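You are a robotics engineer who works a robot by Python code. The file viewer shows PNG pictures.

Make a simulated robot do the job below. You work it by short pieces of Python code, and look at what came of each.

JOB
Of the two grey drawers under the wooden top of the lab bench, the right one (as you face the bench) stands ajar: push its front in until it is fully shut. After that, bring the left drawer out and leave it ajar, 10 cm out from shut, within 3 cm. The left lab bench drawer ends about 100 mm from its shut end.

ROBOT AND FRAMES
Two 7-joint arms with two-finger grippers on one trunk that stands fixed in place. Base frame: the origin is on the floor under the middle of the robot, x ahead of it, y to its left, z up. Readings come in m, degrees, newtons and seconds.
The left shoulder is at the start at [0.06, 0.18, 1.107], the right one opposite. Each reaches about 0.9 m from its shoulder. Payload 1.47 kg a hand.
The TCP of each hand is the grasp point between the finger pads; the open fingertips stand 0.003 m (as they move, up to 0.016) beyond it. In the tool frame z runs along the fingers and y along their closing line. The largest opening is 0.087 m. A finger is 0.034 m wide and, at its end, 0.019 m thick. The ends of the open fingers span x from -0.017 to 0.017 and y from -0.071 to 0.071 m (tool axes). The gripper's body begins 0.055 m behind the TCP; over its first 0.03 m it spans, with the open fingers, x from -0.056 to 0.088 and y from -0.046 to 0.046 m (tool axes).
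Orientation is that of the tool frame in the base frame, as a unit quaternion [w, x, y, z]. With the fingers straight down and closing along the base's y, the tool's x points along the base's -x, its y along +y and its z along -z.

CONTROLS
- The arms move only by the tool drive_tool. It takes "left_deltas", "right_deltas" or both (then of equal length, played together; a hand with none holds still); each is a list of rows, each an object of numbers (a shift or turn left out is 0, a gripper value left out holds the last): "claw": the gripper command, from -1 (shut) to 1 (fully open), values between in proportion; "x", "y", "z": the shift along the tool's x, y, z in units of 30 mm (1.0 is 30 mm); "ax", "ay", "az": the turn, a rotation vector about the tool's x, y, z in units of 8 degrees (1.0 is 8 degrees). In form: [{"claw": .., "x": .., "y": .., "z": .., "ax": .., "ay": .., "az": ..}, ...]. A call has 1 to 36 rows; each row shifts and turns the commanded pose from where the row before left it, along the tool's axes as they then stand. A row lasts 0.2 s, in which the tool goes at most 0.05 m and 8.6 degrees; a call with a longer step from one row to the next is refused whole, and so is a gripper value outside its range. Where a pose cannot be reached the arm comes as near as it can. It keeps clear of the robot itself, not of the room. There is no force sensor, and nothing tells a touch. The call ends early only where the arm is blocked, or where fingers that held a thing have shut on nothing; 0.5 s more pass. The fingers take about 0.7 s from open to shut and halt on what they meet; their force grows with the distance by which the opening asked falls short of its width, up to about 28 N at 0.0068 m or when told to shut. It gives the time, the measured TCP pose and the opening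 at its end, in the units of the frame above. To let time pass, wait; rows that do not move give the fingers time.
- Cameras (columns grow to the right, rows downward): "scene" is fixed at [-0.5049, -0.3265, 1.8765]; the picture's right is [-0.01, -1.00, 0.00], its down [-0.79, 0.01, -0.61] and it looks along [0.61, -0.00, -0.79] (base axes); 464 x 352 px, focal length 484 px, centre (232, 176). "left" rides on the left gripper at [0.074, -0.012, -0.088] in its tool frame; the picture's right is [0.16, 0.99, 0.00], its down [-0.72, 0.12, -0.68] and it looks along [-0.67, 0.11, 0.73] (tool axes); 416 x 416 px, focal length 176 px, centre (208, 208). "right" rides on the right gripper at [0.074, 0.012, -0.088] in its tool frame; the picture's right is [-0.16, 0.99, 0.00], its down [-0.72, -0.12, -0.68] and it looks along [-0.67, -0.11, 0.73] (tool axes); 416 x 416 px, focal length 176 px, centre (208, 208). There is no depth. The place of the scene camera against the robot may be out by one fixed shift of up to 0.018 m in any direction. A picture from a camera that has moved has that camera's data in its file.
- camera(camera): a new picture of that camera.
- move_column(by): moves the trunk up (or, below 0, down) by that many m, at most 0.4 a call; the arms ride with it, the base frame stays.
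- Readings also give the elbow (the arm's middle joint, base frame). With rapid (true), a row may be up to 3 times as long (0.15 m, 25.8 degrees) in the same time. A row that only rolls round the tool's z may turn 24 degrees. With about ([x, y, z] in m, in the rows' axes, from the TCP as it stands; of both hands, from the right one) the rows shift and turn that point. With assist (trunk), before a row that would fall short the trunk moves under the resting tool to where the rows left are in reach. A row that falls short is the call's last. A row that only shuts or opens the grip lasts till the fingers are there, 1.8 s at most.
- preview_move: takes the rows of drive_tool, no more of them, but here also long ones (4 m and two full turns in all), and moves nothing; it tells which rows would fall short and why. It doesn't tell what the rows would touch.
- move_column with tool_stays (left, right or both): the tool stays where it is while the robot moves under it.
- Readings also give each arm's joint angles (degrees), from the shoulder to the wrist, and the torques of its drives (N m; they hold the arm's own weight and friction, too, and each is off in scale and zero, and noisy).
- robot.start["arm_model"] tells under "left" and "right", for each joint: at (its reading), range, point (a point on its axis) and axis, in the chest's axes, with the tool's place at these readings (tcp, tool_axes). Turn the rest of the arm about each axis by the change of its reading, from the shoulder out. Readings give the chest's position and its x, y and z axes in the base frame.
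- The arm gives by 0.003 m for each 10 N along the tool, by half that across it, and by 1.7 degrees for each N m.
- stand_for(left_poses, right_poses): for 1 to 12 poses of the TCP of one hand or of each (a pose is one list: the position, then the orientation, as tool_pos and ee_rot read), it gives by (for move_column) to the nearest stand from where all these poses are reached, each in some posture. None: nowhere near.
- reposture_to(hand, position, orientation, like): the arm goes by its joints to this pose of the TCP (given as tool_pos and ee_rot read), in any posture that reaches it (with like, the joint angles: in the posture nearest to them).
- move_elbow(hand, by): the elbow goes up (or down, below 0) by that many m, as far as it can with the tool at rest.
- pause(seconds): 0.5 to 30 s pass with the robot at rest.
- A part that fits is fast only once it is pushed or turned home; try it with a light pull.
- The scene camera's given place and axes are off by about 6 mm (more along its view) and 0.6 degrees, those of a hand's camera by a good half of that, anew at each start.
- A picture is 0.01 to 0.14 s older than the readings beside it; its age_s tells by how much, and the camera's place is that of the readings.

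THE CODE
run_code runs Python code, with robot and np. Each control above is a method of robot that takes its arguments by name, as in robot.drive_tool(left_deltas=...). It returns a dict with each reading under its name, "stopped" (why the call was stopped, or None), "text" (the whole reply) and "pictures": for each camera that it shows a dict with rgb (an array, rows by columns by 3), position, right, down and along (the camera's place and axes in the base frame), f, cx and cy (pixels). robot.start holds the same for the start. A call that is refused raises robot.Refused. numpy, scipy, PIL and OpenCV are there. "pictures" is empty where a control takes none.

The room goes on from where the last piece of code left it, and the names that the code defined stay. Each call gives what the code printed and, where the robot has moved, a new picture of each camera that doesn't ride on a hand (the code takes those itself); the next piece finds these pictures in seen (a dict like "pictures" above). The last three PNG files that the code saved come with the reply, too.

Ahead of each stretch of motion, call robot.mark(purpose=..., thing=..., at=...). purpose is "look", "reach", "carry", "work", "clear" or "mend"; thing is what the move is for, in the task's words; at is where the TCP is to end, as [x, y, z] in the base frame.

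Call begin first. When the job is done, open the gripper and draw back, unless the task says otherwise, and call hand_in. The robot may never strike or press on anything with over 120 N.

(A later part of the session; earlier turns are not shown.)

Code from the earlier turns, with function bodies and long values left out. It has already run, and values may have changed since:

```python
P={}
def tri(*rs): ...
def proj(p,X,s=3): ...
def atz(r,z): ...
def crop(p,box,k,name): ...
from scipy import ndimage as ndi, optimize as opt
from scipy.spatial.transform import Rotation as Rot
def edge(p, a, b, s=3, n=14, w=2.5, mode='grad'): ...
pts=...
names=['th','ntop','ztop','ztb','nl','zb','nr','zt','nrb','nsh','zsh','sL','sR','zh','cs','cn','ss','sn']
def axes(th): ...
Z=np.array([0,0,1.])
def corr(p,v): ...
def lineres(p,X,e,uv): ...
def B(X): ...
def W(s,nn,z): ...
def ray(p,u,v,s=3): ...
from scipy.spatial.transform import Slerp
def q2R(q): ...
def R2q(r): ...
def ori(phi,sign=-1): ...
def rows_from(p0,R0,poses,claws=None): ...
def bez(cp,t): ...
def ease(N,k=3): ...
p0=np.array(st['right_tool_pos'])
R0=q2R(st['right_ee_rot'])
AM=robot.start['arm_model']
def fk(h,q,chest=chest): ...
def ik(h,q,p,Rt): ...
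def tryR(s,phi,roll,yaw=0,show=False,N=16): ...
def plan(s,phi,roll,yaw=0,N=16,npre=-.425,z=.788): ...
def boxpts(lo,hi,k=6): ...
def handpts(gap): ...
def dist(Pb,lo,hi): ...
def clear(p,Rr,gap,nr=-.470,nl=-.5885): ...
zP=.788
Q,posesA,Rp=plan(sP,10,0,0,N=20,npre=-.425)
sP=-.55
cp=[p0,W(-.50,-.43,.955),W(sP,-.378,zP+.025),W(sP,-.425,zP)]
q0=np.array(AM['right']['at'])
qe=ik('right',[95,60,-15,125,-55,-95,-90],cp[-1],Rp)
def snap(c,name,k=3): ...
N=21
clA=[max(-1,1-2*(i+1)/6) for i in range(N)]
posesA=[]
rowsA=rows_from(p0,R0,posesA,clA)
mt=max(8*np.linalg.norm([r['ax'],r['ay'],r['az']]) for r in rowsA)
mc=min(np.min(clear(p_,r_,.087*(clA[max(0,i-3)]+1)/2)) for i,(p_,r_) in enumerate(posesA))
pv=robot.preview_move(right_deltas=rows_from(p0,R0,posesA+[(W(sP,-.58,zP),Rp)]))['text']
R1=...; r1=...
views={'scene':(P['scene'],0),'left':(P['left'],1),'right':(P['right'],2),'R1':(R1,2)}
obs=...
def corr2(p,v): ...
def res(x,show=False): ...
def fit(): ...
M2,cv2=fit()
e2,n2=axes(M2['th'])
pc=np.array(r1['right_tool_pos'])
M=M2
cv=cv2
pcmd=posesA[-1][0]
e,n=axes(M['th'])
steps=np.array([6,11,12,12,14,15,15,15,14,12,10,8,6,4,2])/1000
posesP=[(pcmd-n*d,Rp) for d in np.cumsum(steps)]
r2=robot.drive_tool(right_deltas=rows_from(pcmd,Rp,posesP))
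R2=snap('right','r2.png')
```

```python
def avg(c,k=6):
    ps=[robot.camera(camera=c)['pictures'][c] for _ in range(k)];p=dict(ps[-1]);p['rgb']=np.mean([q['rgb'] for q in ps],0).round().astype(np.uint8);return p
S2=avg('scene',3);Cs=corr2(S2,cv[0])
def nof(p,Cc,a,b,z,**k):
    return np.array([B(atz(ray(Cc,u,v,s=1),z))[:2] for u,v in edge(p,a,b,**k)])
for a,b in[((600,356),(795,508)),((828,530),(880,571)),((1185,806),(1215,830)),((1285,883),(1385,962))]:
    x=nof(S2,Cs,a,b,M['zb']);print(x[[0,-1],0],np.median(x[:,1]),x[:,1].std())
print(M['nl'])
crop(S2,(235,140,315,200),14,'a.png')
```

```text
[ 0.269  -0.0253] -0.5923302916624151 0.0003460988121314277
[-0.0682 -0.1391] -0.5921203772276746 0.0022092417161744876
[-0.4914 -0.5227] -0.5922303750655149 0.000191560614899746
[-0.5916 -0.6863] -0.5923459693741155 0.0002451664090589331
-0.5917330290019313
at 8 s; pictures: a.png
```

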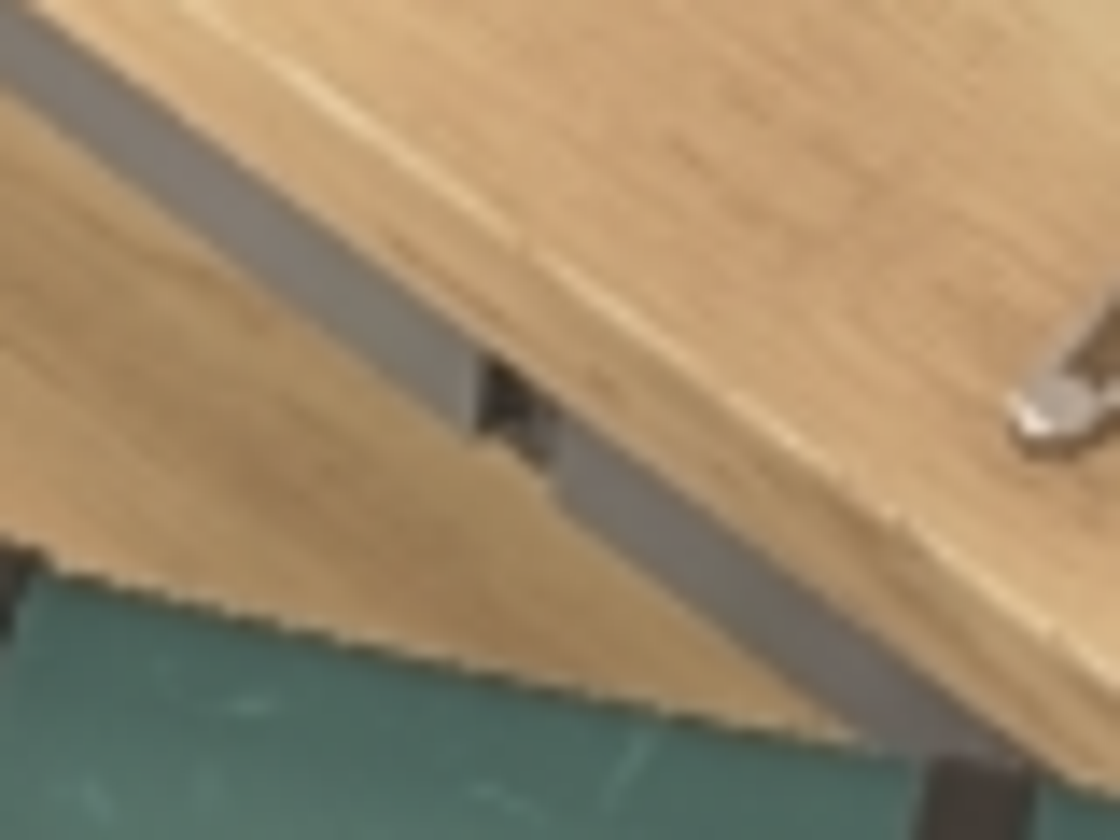

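```python
pcmdR=posesP[-1][0]
posesB=[(pcmdR+n*.125*t,Rp) for t in ease(8)]
robot.mark(purpose='clear',thing='right drawer',at=posesB[-1][0].tolist())
r3=robot.drive_tool(right_deltas=rows_from(pcmdR,Rp,posesB,[-1,-1,-1,-.6,-.1,.5,1,1]));print(r3['text'])
Cl=corr2(P['left'],cv[1]);zh=.797
for uv in [(400,415),(440,408),(485,432),(600,548),(700,660),(724,700),(718,735)]:print('L',B(atz(ray(Cl,*uv,s=5),zh)))
Cr=corr2(P['right'],cv[2])
for uv in [(337,161),(400,88),(535,183),(635,295),(615,374)]:print('R',B(atz(ray(Cr,*uv),zh)))
def atn(r,nn):
    o,d=r;return o+d*(nn-o@n)/(d@n)
print('flange',B(atn(ray(corr2(R2,cv[2]),618,718),M['nl'])))
pl=np.array(r3['left_tool_pos']);Rl=q2R(r3['left_ee_rot'])
sH=.324;Rg=ori(5);sl2=Slerp([0,1],Rot.concatenate([Rl,Rg]))
cpl=[pl,W(.375,-.415,.95),W(sH,-.42,.815),W(sH,-.495,.802)]
posesL=[(bez(cpl,t),sl2(t)) for t in ease(16)]
clL=[max(0,1-(i+1)/8) for i in range(16)]
q=AM['left']['at']
for i,(p_,r_) in enumerate(posesL+[(W(sH,-.556,zh),Rg),(W(sH,-.456,zh),Rg),(W(sH,-.38,zh),Rg)]):
    q=ik('left',q,p_,r_);print(B(p_),q.round(),np.min(clear(p_,r_,.087*(clL[min(15,max(0,i-3))]+1)/2,nr=-.59,nl=-.59),axis=1))
print(robot.preview_move(left_deltas=rows_from(pl,Rl,posesL+[(W(sH,-.556,zh),Rg),(W(sH,-.456,zh),Rg),(W(sH,-.38,zh),Rg)]))['text'])
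```

```text
time: 10.1
left_tool_pos: [0.5929, -0.019, 1.0378]
left_ee_rot: [0.0, 0.0, 1.0, 0.001]
left_finger_gap: 0.0867
left_joint angles: [-28.0, 47.0, -7.9, 80.9, -14.6, 61.0, 30.4]
left_joint torques: [-6.29, -20.64, 1.6, -8.84, -0.01, 0.05, -0.08]
left_elbow: [0.3228, 0.1314, 1.3633]
right_tool_pos: [-0.0696, -0.7106, 0.7872]
right_ee_rot: [0.244, -0.293, 0.707, -0.595]
right_finger_gap: 0.0868
right_joint angles: [113.3, 62.5, -8.6, 87.8, -67.8, -91.0, -73.6]
right_joint torques: [2.98, -19.93, -2.4, -3.86, 0.5, -1.07, 0.26]
right_elbow: [-0.0808, -0.515, 1.1295]
right joints allow a turn about the tool's z of: [250.0, -120.0]
trunk travel left (down, up): [-0.107, 0.123]
chest position: [0.0301, 0.0001, 1.11]
chest axes: [[1.0, 0.0, 0.0], [0.0, 1.0, 0.0], [0.0, 0.0, 1.0]]
L [ 0.263  -0.5716  0.797 ]
L [ 0.2693 -0.5599  0.797 ]
L [ 0.2807 -0.5543  0.797 ]
L [ 0.3215 -0.5531  0.797 ]
L [ 0.3652 -0.5549  0.797 ]
L [ 0.38   -0.5592  0.797 ]
L [ 0.3878 -0.5717  0.797 ]
R [-0.4946 -0.4713  0.797 ]
R [-0.482 -0.438  0.797]
R [-0.4302 -0.4324  0.797 ]
R [-0.3762 -0.4395  0.797 ]
R [-0.3643 -0.4714  0.797 ]
flange [-0.4922 -0.5917  0.7962]
[ 0.4035 -0.4324  1.0332] [-28.  46.  -8.  83. -14.  58.  31.] [0.138 0.193]
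[ 0.3995 -0.4303  1.0216] [-27.  45.  -7.  87. -13.  53.  31.] [0.132 0.186]
[ 0.3928 -0.4276  1.0025] [-24.  44.  -6.  93. -11.  43.  32.] [0.121 0.175]
[ 0.385  -0.4255  0.9804] [-21.  43.  -3.  99.  -8.  33.  31.] [0.109 0.162]
[ 0.3769 -0.4245  0.9578] [-17.  44.  -0. 104.  -5.  22.  30.] [0.097 0.15 ]
[ 0.3688 -0.4247  0.9353] [-11.  45.   5. 108.  -3.  11.  27.] [0.085 0.137]
[ 0.3609 -0.4262  0.9132] [ -4.  48.  12. 111.  -2.   1.  25.] [0.074 0.127]
[ 0.3533 -0.4292  0.8918] [  4.  53.  19. 114.  -4.  -9.  24.] [0.066 0.118]
[ 0.3462 -0.4337  0.8718] [ 11.  59.  24. 115.  -8. -17.  23.] [0.061 0.112]
[ 0.3397 -0.4399  0.8534] [ 16.  66.  29. 115. -13. -25.  23.] [0.06  0.108]
[ 0.3342 -0.4479  0.8371] [ 21.  73.  32. 113. -19. -31.  24.] [0.057 0.106]
[ 0.3296 -0.4578  0.8233] [ 25.  80.  35. 111. -26. -35.  24.] [0.051 0.106]
[ 0.3263 -0.4697  0.8125] [ 29.  87.  37. 108. -34. -38.  26.] [0.045 0.103]
[ 0.3245 -0.4823  0.8056] [ 31.  93.  39. 104. -41. -40.  29.] [0.038 0.099]
[ 0.324  -0.4911  0.8028] [ 32.  97.  41. 101. -46. -41.  31.] [0.034 0.095]
[ 0.324 -0.495  0.802] [ 32.  99.  41. 100. -48. -42.  32.] [0.032 0.093]
[ 0.324 -0.556  0.797] [ 25. 103.  45.  87. -48. -37.  36.] [0.017 0.035]
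[ 0.324 -0.456  0.797] [ 37.  97.  39. 106. -50. -44.  31.] [0.07  0.133]
[ 0.324 -0.38   0.797] [ 46.  93.  34. 117. -55. -47.  30.] [0.145 0.208]
every row is in reach
at 10 s; pictures: scene
```

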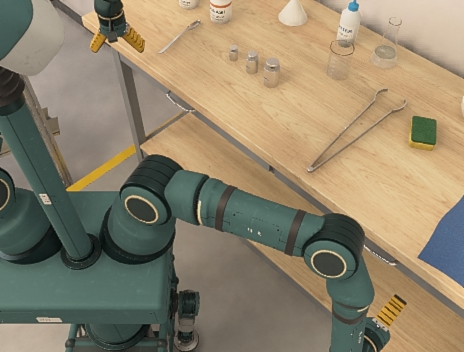

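```python
print('rack feet',B(atz(ray(Cl,805,428),0)),B(atz(ray(Cl,1020,295),0)))
print('rack corner',B(tri(ray(Cl,830,545),ray(Cs,175,360))[0]))
q=AM['left']['at'];E=[]
for p_,r_ in posesL:
    q=ik('left',q,p_,r_);E.append(B(fk('left',q)[2][3]))
E=np.array(E);print(E.min(0),E.max(0))
clL=[max(-.1,1-(i+1)/8) for i in range(16)]
rowsL=rows_from(pl,Rl,posesL,clL)
if E[:,0].max()<.45 and B(atz(ray(Cl,805,428),0))[0]>.7:
    robot.mark(purpose='reach',thing='handle of the left drawer',at=posesL[-1][0].tolist())
    r4=robot.drive_tool(left_deltas=rowsL);print(r4['text']);print(B(np.array(r4['left_tool_pos'])))
    L4=snap('left','l4.png');S4=snap('scene','s4.png')
```

```text
rack feet [ 0.9466 -0.3402  0.    ] [0.9415 0.0791 0.    ]
rack corner [ 1.0063 -0.3985  0.3301]
[ 0.3202 -0.1316  0.9748] [ 0.507  -0.0487  1.3694]
at 10 s; pictures: none, as the robot has not moved
```

```python
robot.mark(purpose='reach',thing='handle of the left drawer',at=posesL[-1][0].tolist())
r4=robot.drive_tool(left_deltas=rowsL);print(r4['text']);print(B(np.array(r4['left_tool_pos'])))
L4=snap('left','l4.png');S4=snap('scene','s4.png')
```

```text
time: 13.5
left_tool_pos: [0.5788, -0.1184, 0.8045]
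left_ee_rot: [0.258, -0.283, 0.681, -0.624]
left_finger_gap: 0.0407
left_joint angles: [32.6, 98.7, 42.3, 100.4, -47.6, -41.1, 31.4]
left_joint torques: [-6.84, -15.69, 8.63, 1.15, -0.75, -0.58, -0.04]
left_elbow: [0.3741, 0.3093, 0.9723]
right_tool_pos: [-0.0696, -0.7106, 0.7872]
right_ee_rot: [0.245, -0.292, 0.707, -0.596]
right_finger_gap: 0.0868
right_joint angles: [113.3, 62.5, -8.6, 87.8, -67.8, -91.0, -73.5]
right_joint torques: [3.26, -19.98, -2.59, -3.6, 0.47, -1.07, 0.13]
right_elbow: [-0.0808, -0.515, 1.1295]
left joints allow a turn about the tool's z of: [310.0, -180.0]
trunk travel left (down, up): [-0.107, 0.123]
chest position: [0.03, 0.0002, 1.1096]
chest axes: [[1.0, 0.0, 0.0001], [0.0, 1.0, -0.0001], [-0.0001, 0.0001, 1.0]]
[ 0.3248 -0.4935  0.8045]
at 14 s; pictures: scene, l4.png, s4.png
```

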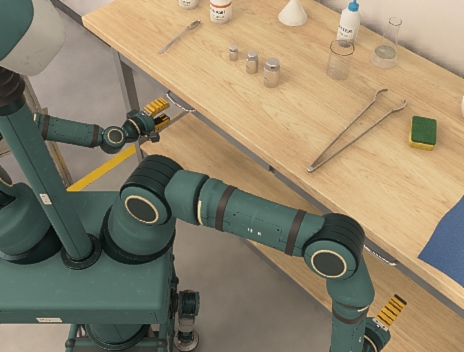

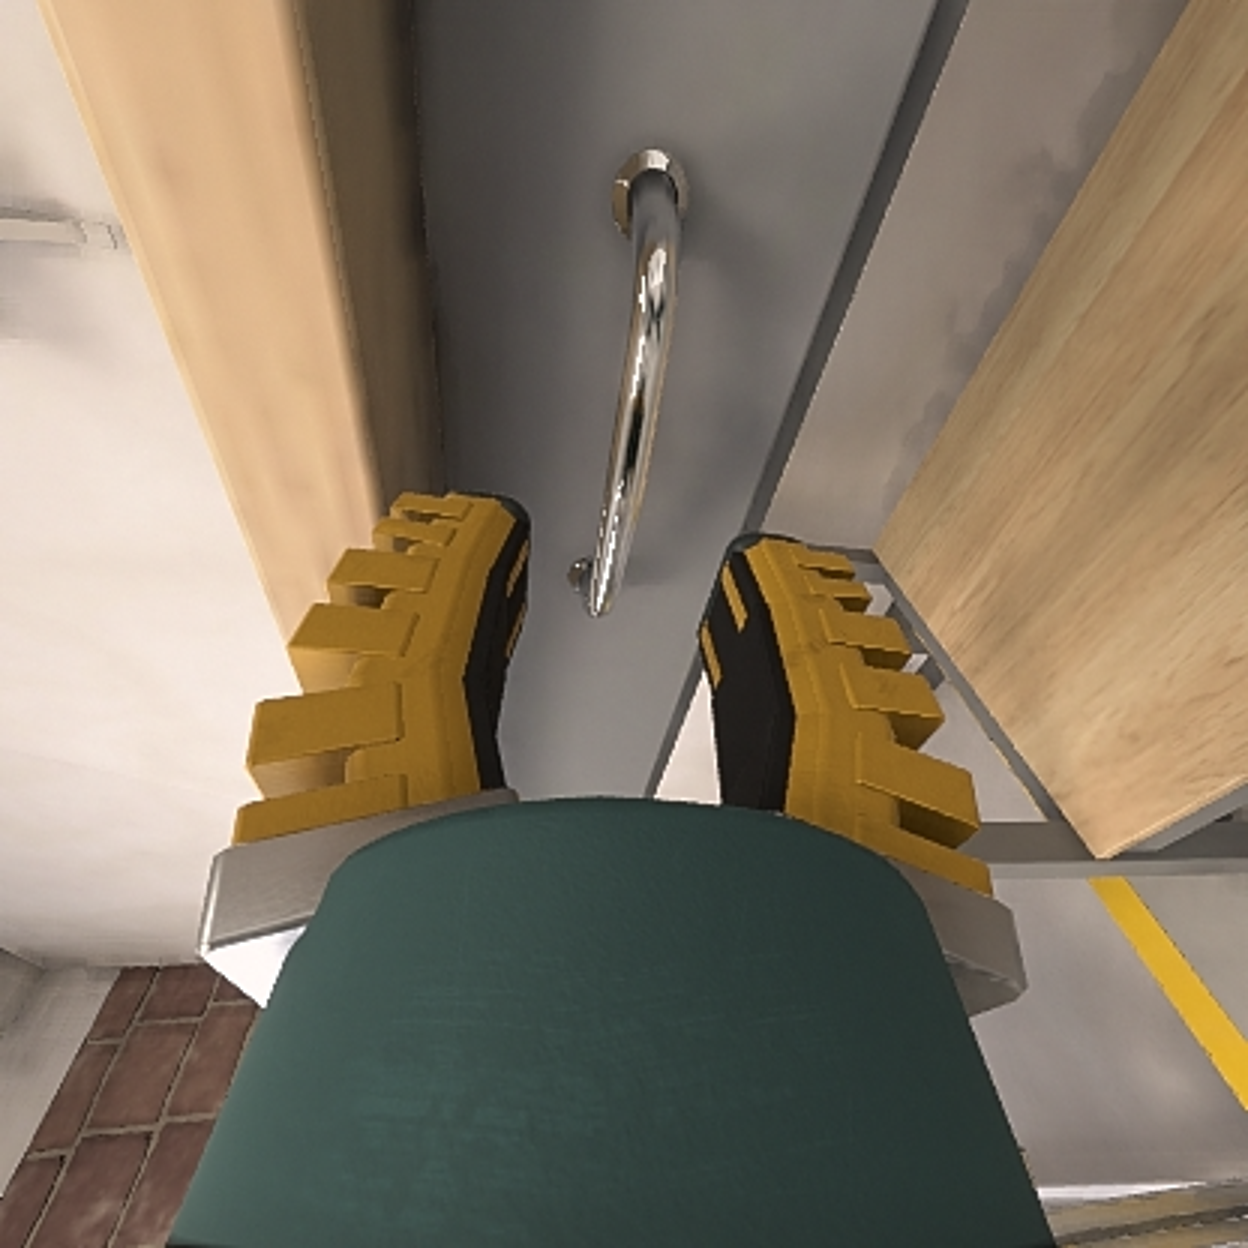

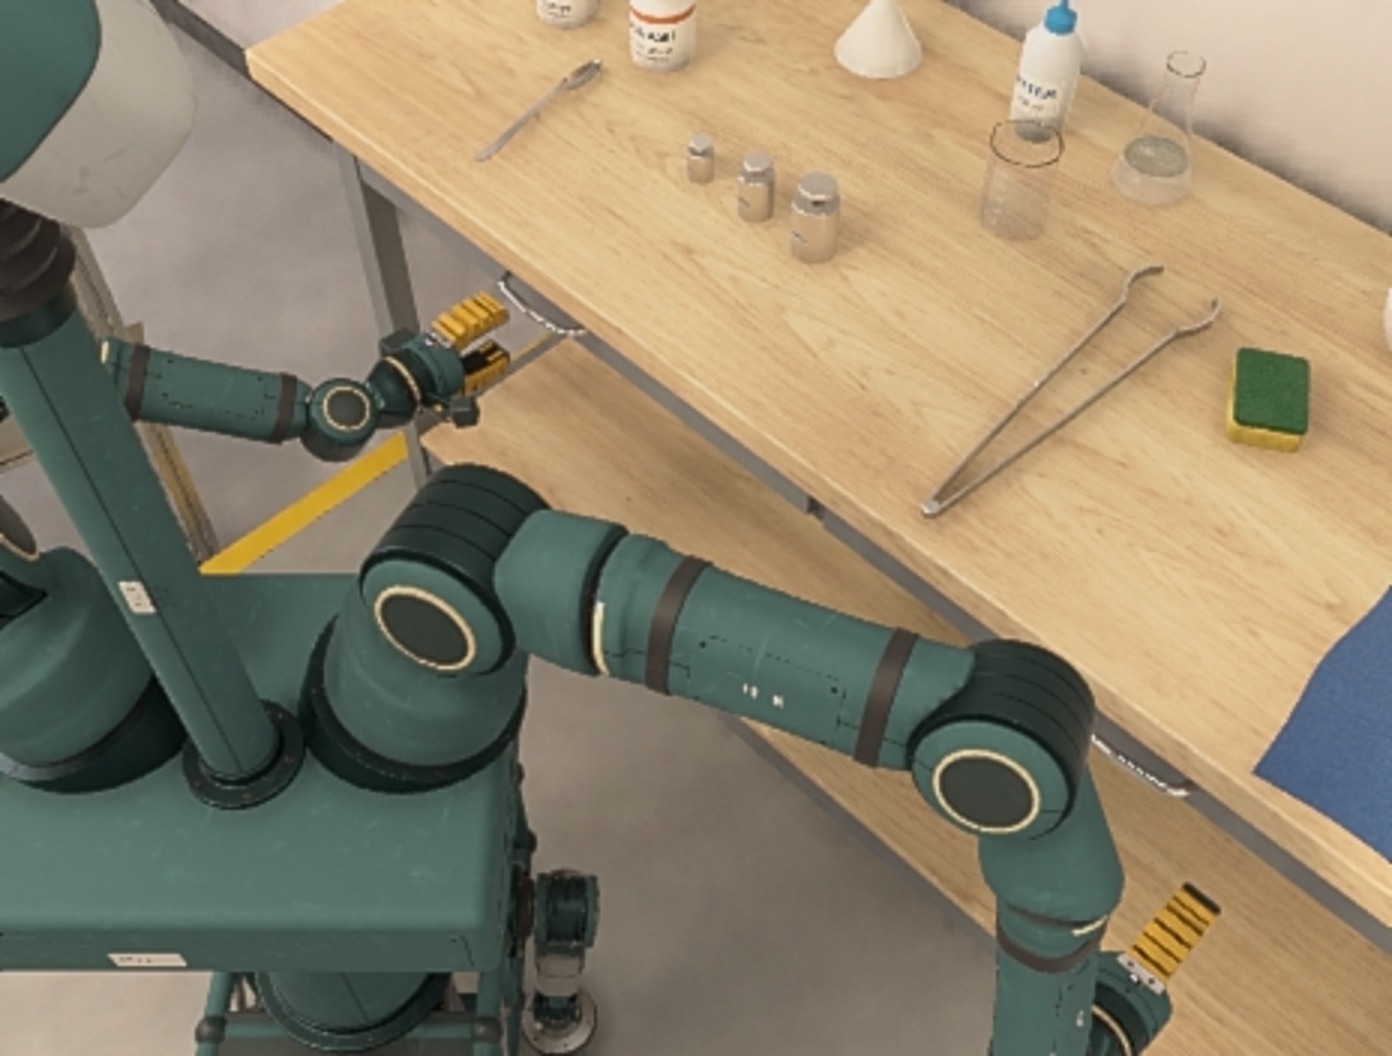

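```python
C4=corr2(L4,cv[1])
for nn in(-.588,-.592):print([B(atn(ray(C4,*uv),nn)) for uv in[(650,195),(588,577)]])
print([B(atn(ray(C4,*uv),-.553)) for uv in[(650,340),(635,440),(615,540)]])
print(proj(C4,W(.324,-.553,.797)),proj(C4,np.array(r4['left_tool_pos'])))
print([B(atn(ray(C4,*uv),-.536)) for uv in[(300,100),(365,450)]])
```

```text
[array([ 0.2596, -0.588 ,  0.7989]), array([ 0.3907, -0.588 ,  0.8   ])]
[array([ 0.2599, -0.592 ,  0.7984]), array([ 0.3938, -0.592 ,  0.7995])]
[array([ 0.2858, -0.553 ,  0.7979]), array([ 0.3123, -0.553 ,  0.797 ]), array([ 0.347 , -0.553 ,  0.7974])]
[627.9501 477.1309] [618.0028 607.492 ]
[array([ 0.254 , -0.536 ,  0.8668]), array([ 0.3161, -0.536 ,  0.8661])]
at 14 s; pictures: none, as the robot has not moved
```

```python
pL=posesL[-1][0];pG=W(.324,-.557,.7965)
posesG=[(pL+(pG-pL)*t,Rg) for t in ease(6,2.5)]
robot.mark(purpose='reach',thing='handle of the left drawer',at=pG.tolist())
r5=robot.drive_tool(left_deltas=rows_from(pL,Rg,posesG)+[{'claw':-1}]);print(r5['text']);print(B(np.array(r5['left_tool_pos'])))
L5=snap('left','l5.png',2)
```

```text
time: 15.9
left_tool_pos: [0.624, -0.1636, 0.7975]
left_ee_rot: [0.258, -0.282, 0.681, -0.625]
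left_finger_gap: 0.0039
left_joint angles: [24.8, 103.1, 45.9, 86.9, -48.2, -36.2, 35.3]
left_joint torques: [-5.5, -17.39, 7.98, 1.45, -0.89, -0.85, -0.1]
left_elbow: [0.3907, 0.2567, 0.964]
right_tool_pos: [-0.0694, -0.7108, 0.787]
right_ee_rot: [0.245, -0.292, 0.707, -0.595]
right_finger_gap: 0.0868
right_joint angles: [113.3, 62.5, -8.6, 87.8, -67.8, -91.0, -73.5]
right_joint torques: [3.69, -20.73, -2.61, -3.82, 0.48, -1.08, 0.16]
right_elbow: [-0.0808, -0.515, 1.1295]
left joints allow a turn about the tool's z of: [310.0, -160.0]
trunk travel left (down, up): [-0.107, 0.123]
chest position: [0.0304, -0.0001, 1.1096]
chest axes: [[1.0, 0.0, -0.0003], [0.0, 1.0, 0.0002], [0.0003, -0.0002, 1.0]]
[ 0.3247 -0.5574  0.7975]
at 16 s; pictures: scene, l5.png
```

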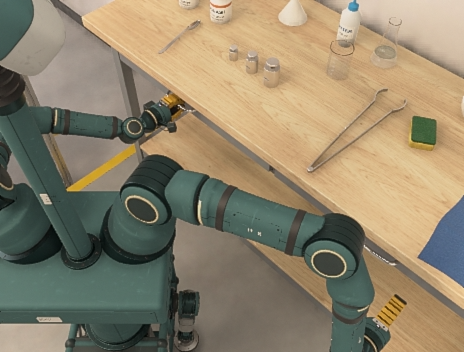

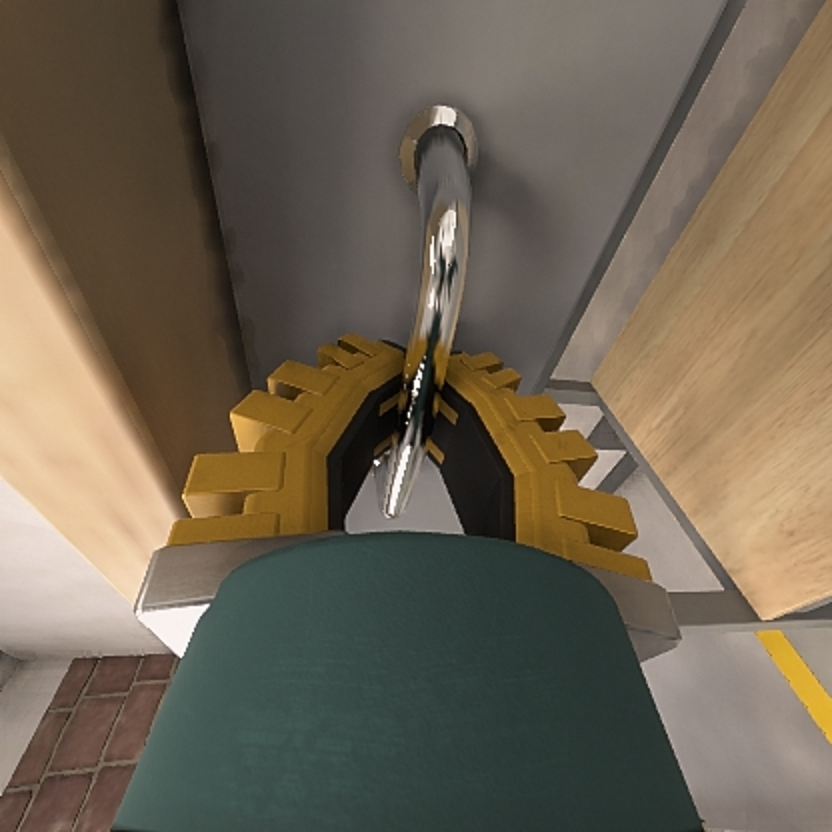

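```python
posesO=[(pG+n*.103*t,Rg) for t in ease(12,4)]
robot.mark(purpose='work',thing='left drawer: pull it 10 cm out',at=posesO[-1][0].tolist())
r6=robot.drive_tool(left_deltas=rows_from(pG,Rg,posesO));print(r6['text']);print(B(np.array(r6['left_tool_pos'])))
L6=snap('left','l6.png',2);S6=snap('scene','s6.png')
```

```text
time: 18.8
left_tool_pos: [0.5519, -0.0911, 0.798]
left_ee_rot: [0.259, -0.281, 0.68, -0.625]
left_finger_gap: 0.0038
left_joint angles: [37.3, 97.4, 39.7, 106.1, -50.4, -43.1, 30.9]
left_joint torques: [-5.29, -14.59, 5.85, 2.75, -0.73, 0.01, -0.07]
left_elbow: [0.3604, 0.3363, 0.9695]
right_tool_pos: [-0.0693, -0.7107, 0.7871]
right_ee_rot: [0.244, -0.293, 0.707, -0.596]
right_finger_gap: 0.0868
right_joint angles: [113.3, 62.5, -8.6, 87.8, -67.8, -91.0, -73.5]
right_joint torques: [3.46, -20.48, -2.71, -3.3, 0.45, -1.06, 0.11]
right_elbow: [-0.0808, -0.515, 1.1295]
left joints allow a turn about the tool's z of: [310.0, -180.0]
trunk travel left (down, up): [-0.107, 0.123]
chest position: [0.0304, -0.0, 1.1096]
chest axes: [[1.0, 0.0, -0.0003], [0.0, 1.0, 0.0001], [0.0003, -0.0001, 1.0]]
[ 0.3251 -0.4552  0.798 ]
at 19 s; pictures: scene, l6.png, s6.png
```

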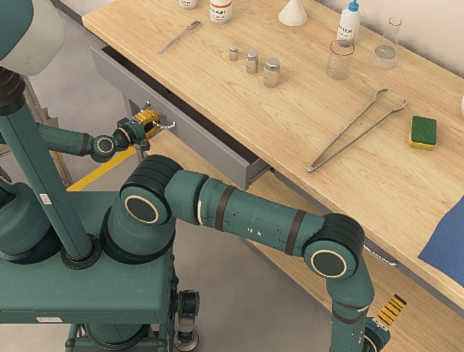

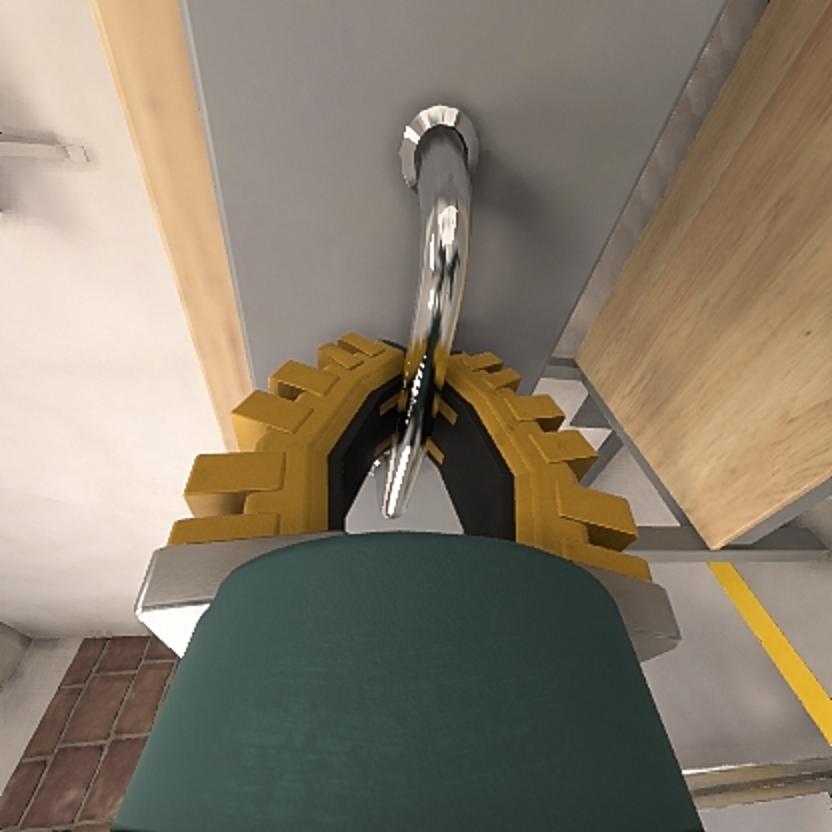

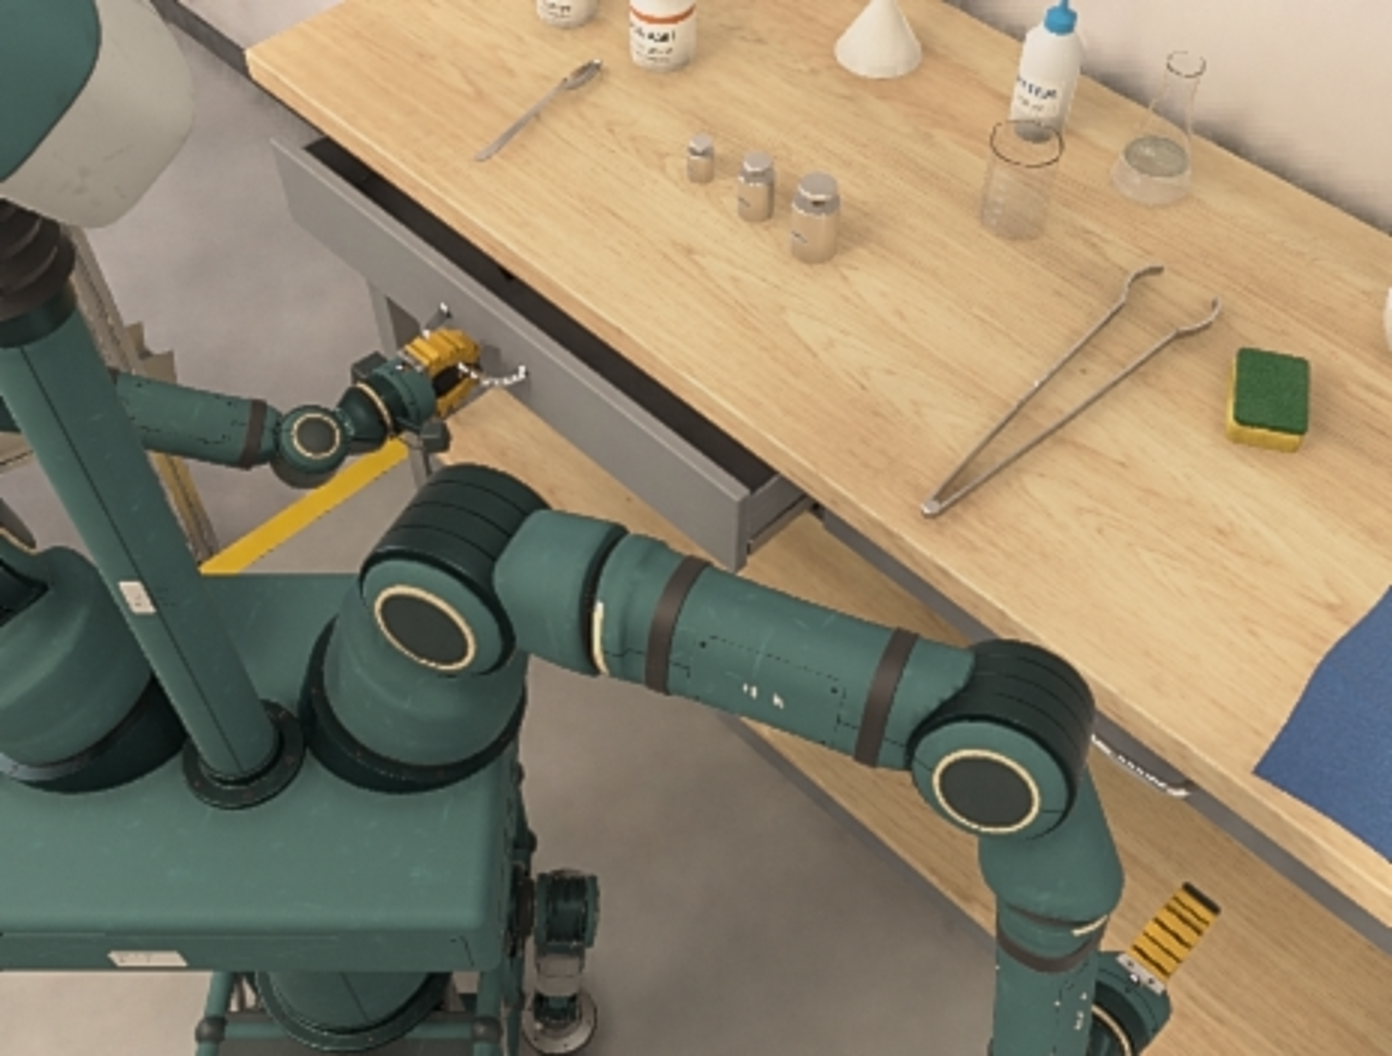

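```python
pO=posesO[-1][0]
posesC=[(pO+(n*.10+Z*.009)*t,Rg) for t in ease(7)]
rowsC=[{'claw':0.1}]+rows_from(pO,Rg,posesC,[.5,1,1,1,1,1,1])
pv=robot.preview_move(left_deltas=rowsC)['text'];print(pv)
assert pv.startswith('every')
robot.mark(purpose='clear',thing='handle of the left drawer',at=posesC[-1][0].tolist())
r7=robot.drive_tool(left_deltas=rowsC);print(r7['stopped'],r7['left_finger_gap'],B(np.array(r7['left_tool_pos'])))
S7=snap('scene','s7.png');L7=snap('left','l7.png',2);R7=snap('right','r7.png',2)
for nm,a,b in[('left',(520,402),(690,538)),('right',(828,530),(950,626)),('right',(1215,830),(1385,962))]:
    x=nof(S7,Cs,a,b,M['zb']);print(nm,'out by',np.median(x[:,1])+.5923,x[:,1].std())
```

```text
every row is in reach
None 0.0875 [ 0.3243 -0.3551  0.8069]
left out by 0.10452318432738006 0.00018933464274935164
right out by -3.257789227206764e-05 0.00025889761956028666
right out by -0.00021898142869680726 0.0003090770725953543
at 21 s; pictures: scene, s7.png, l7.png, r7.png
```

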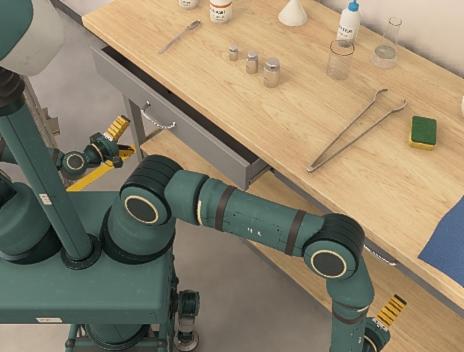

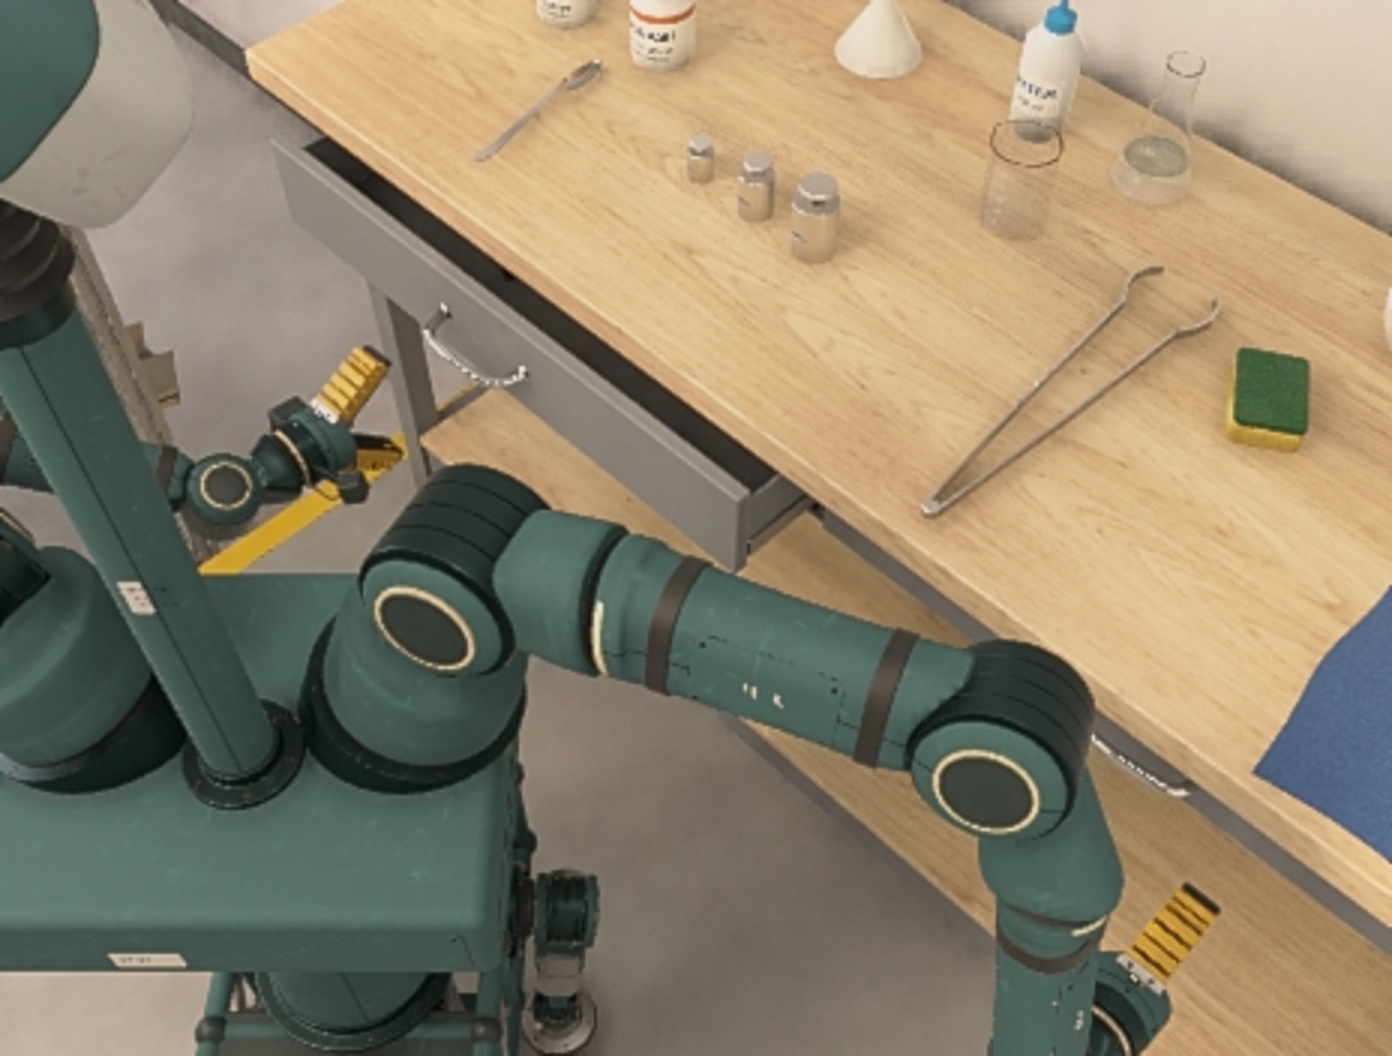

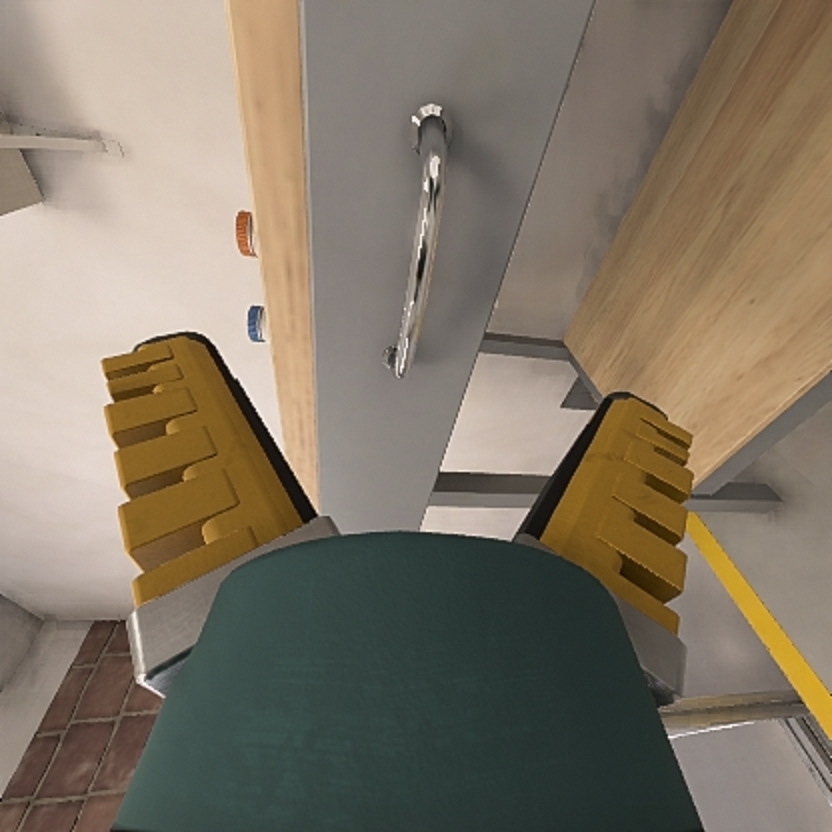

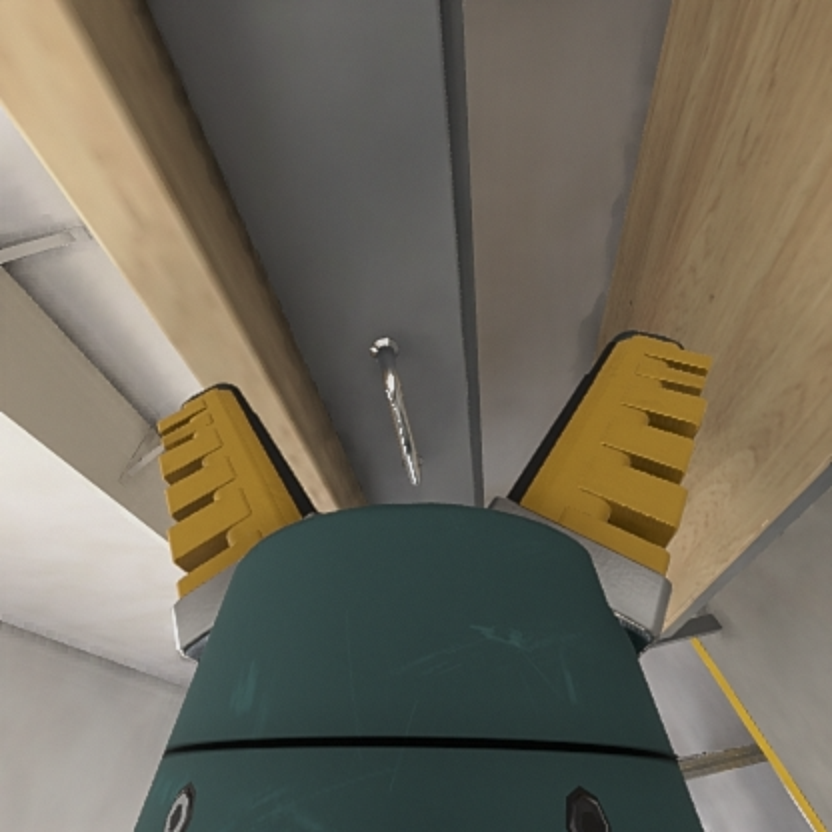

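Request:
hand_in()

```text
Handed in.
```

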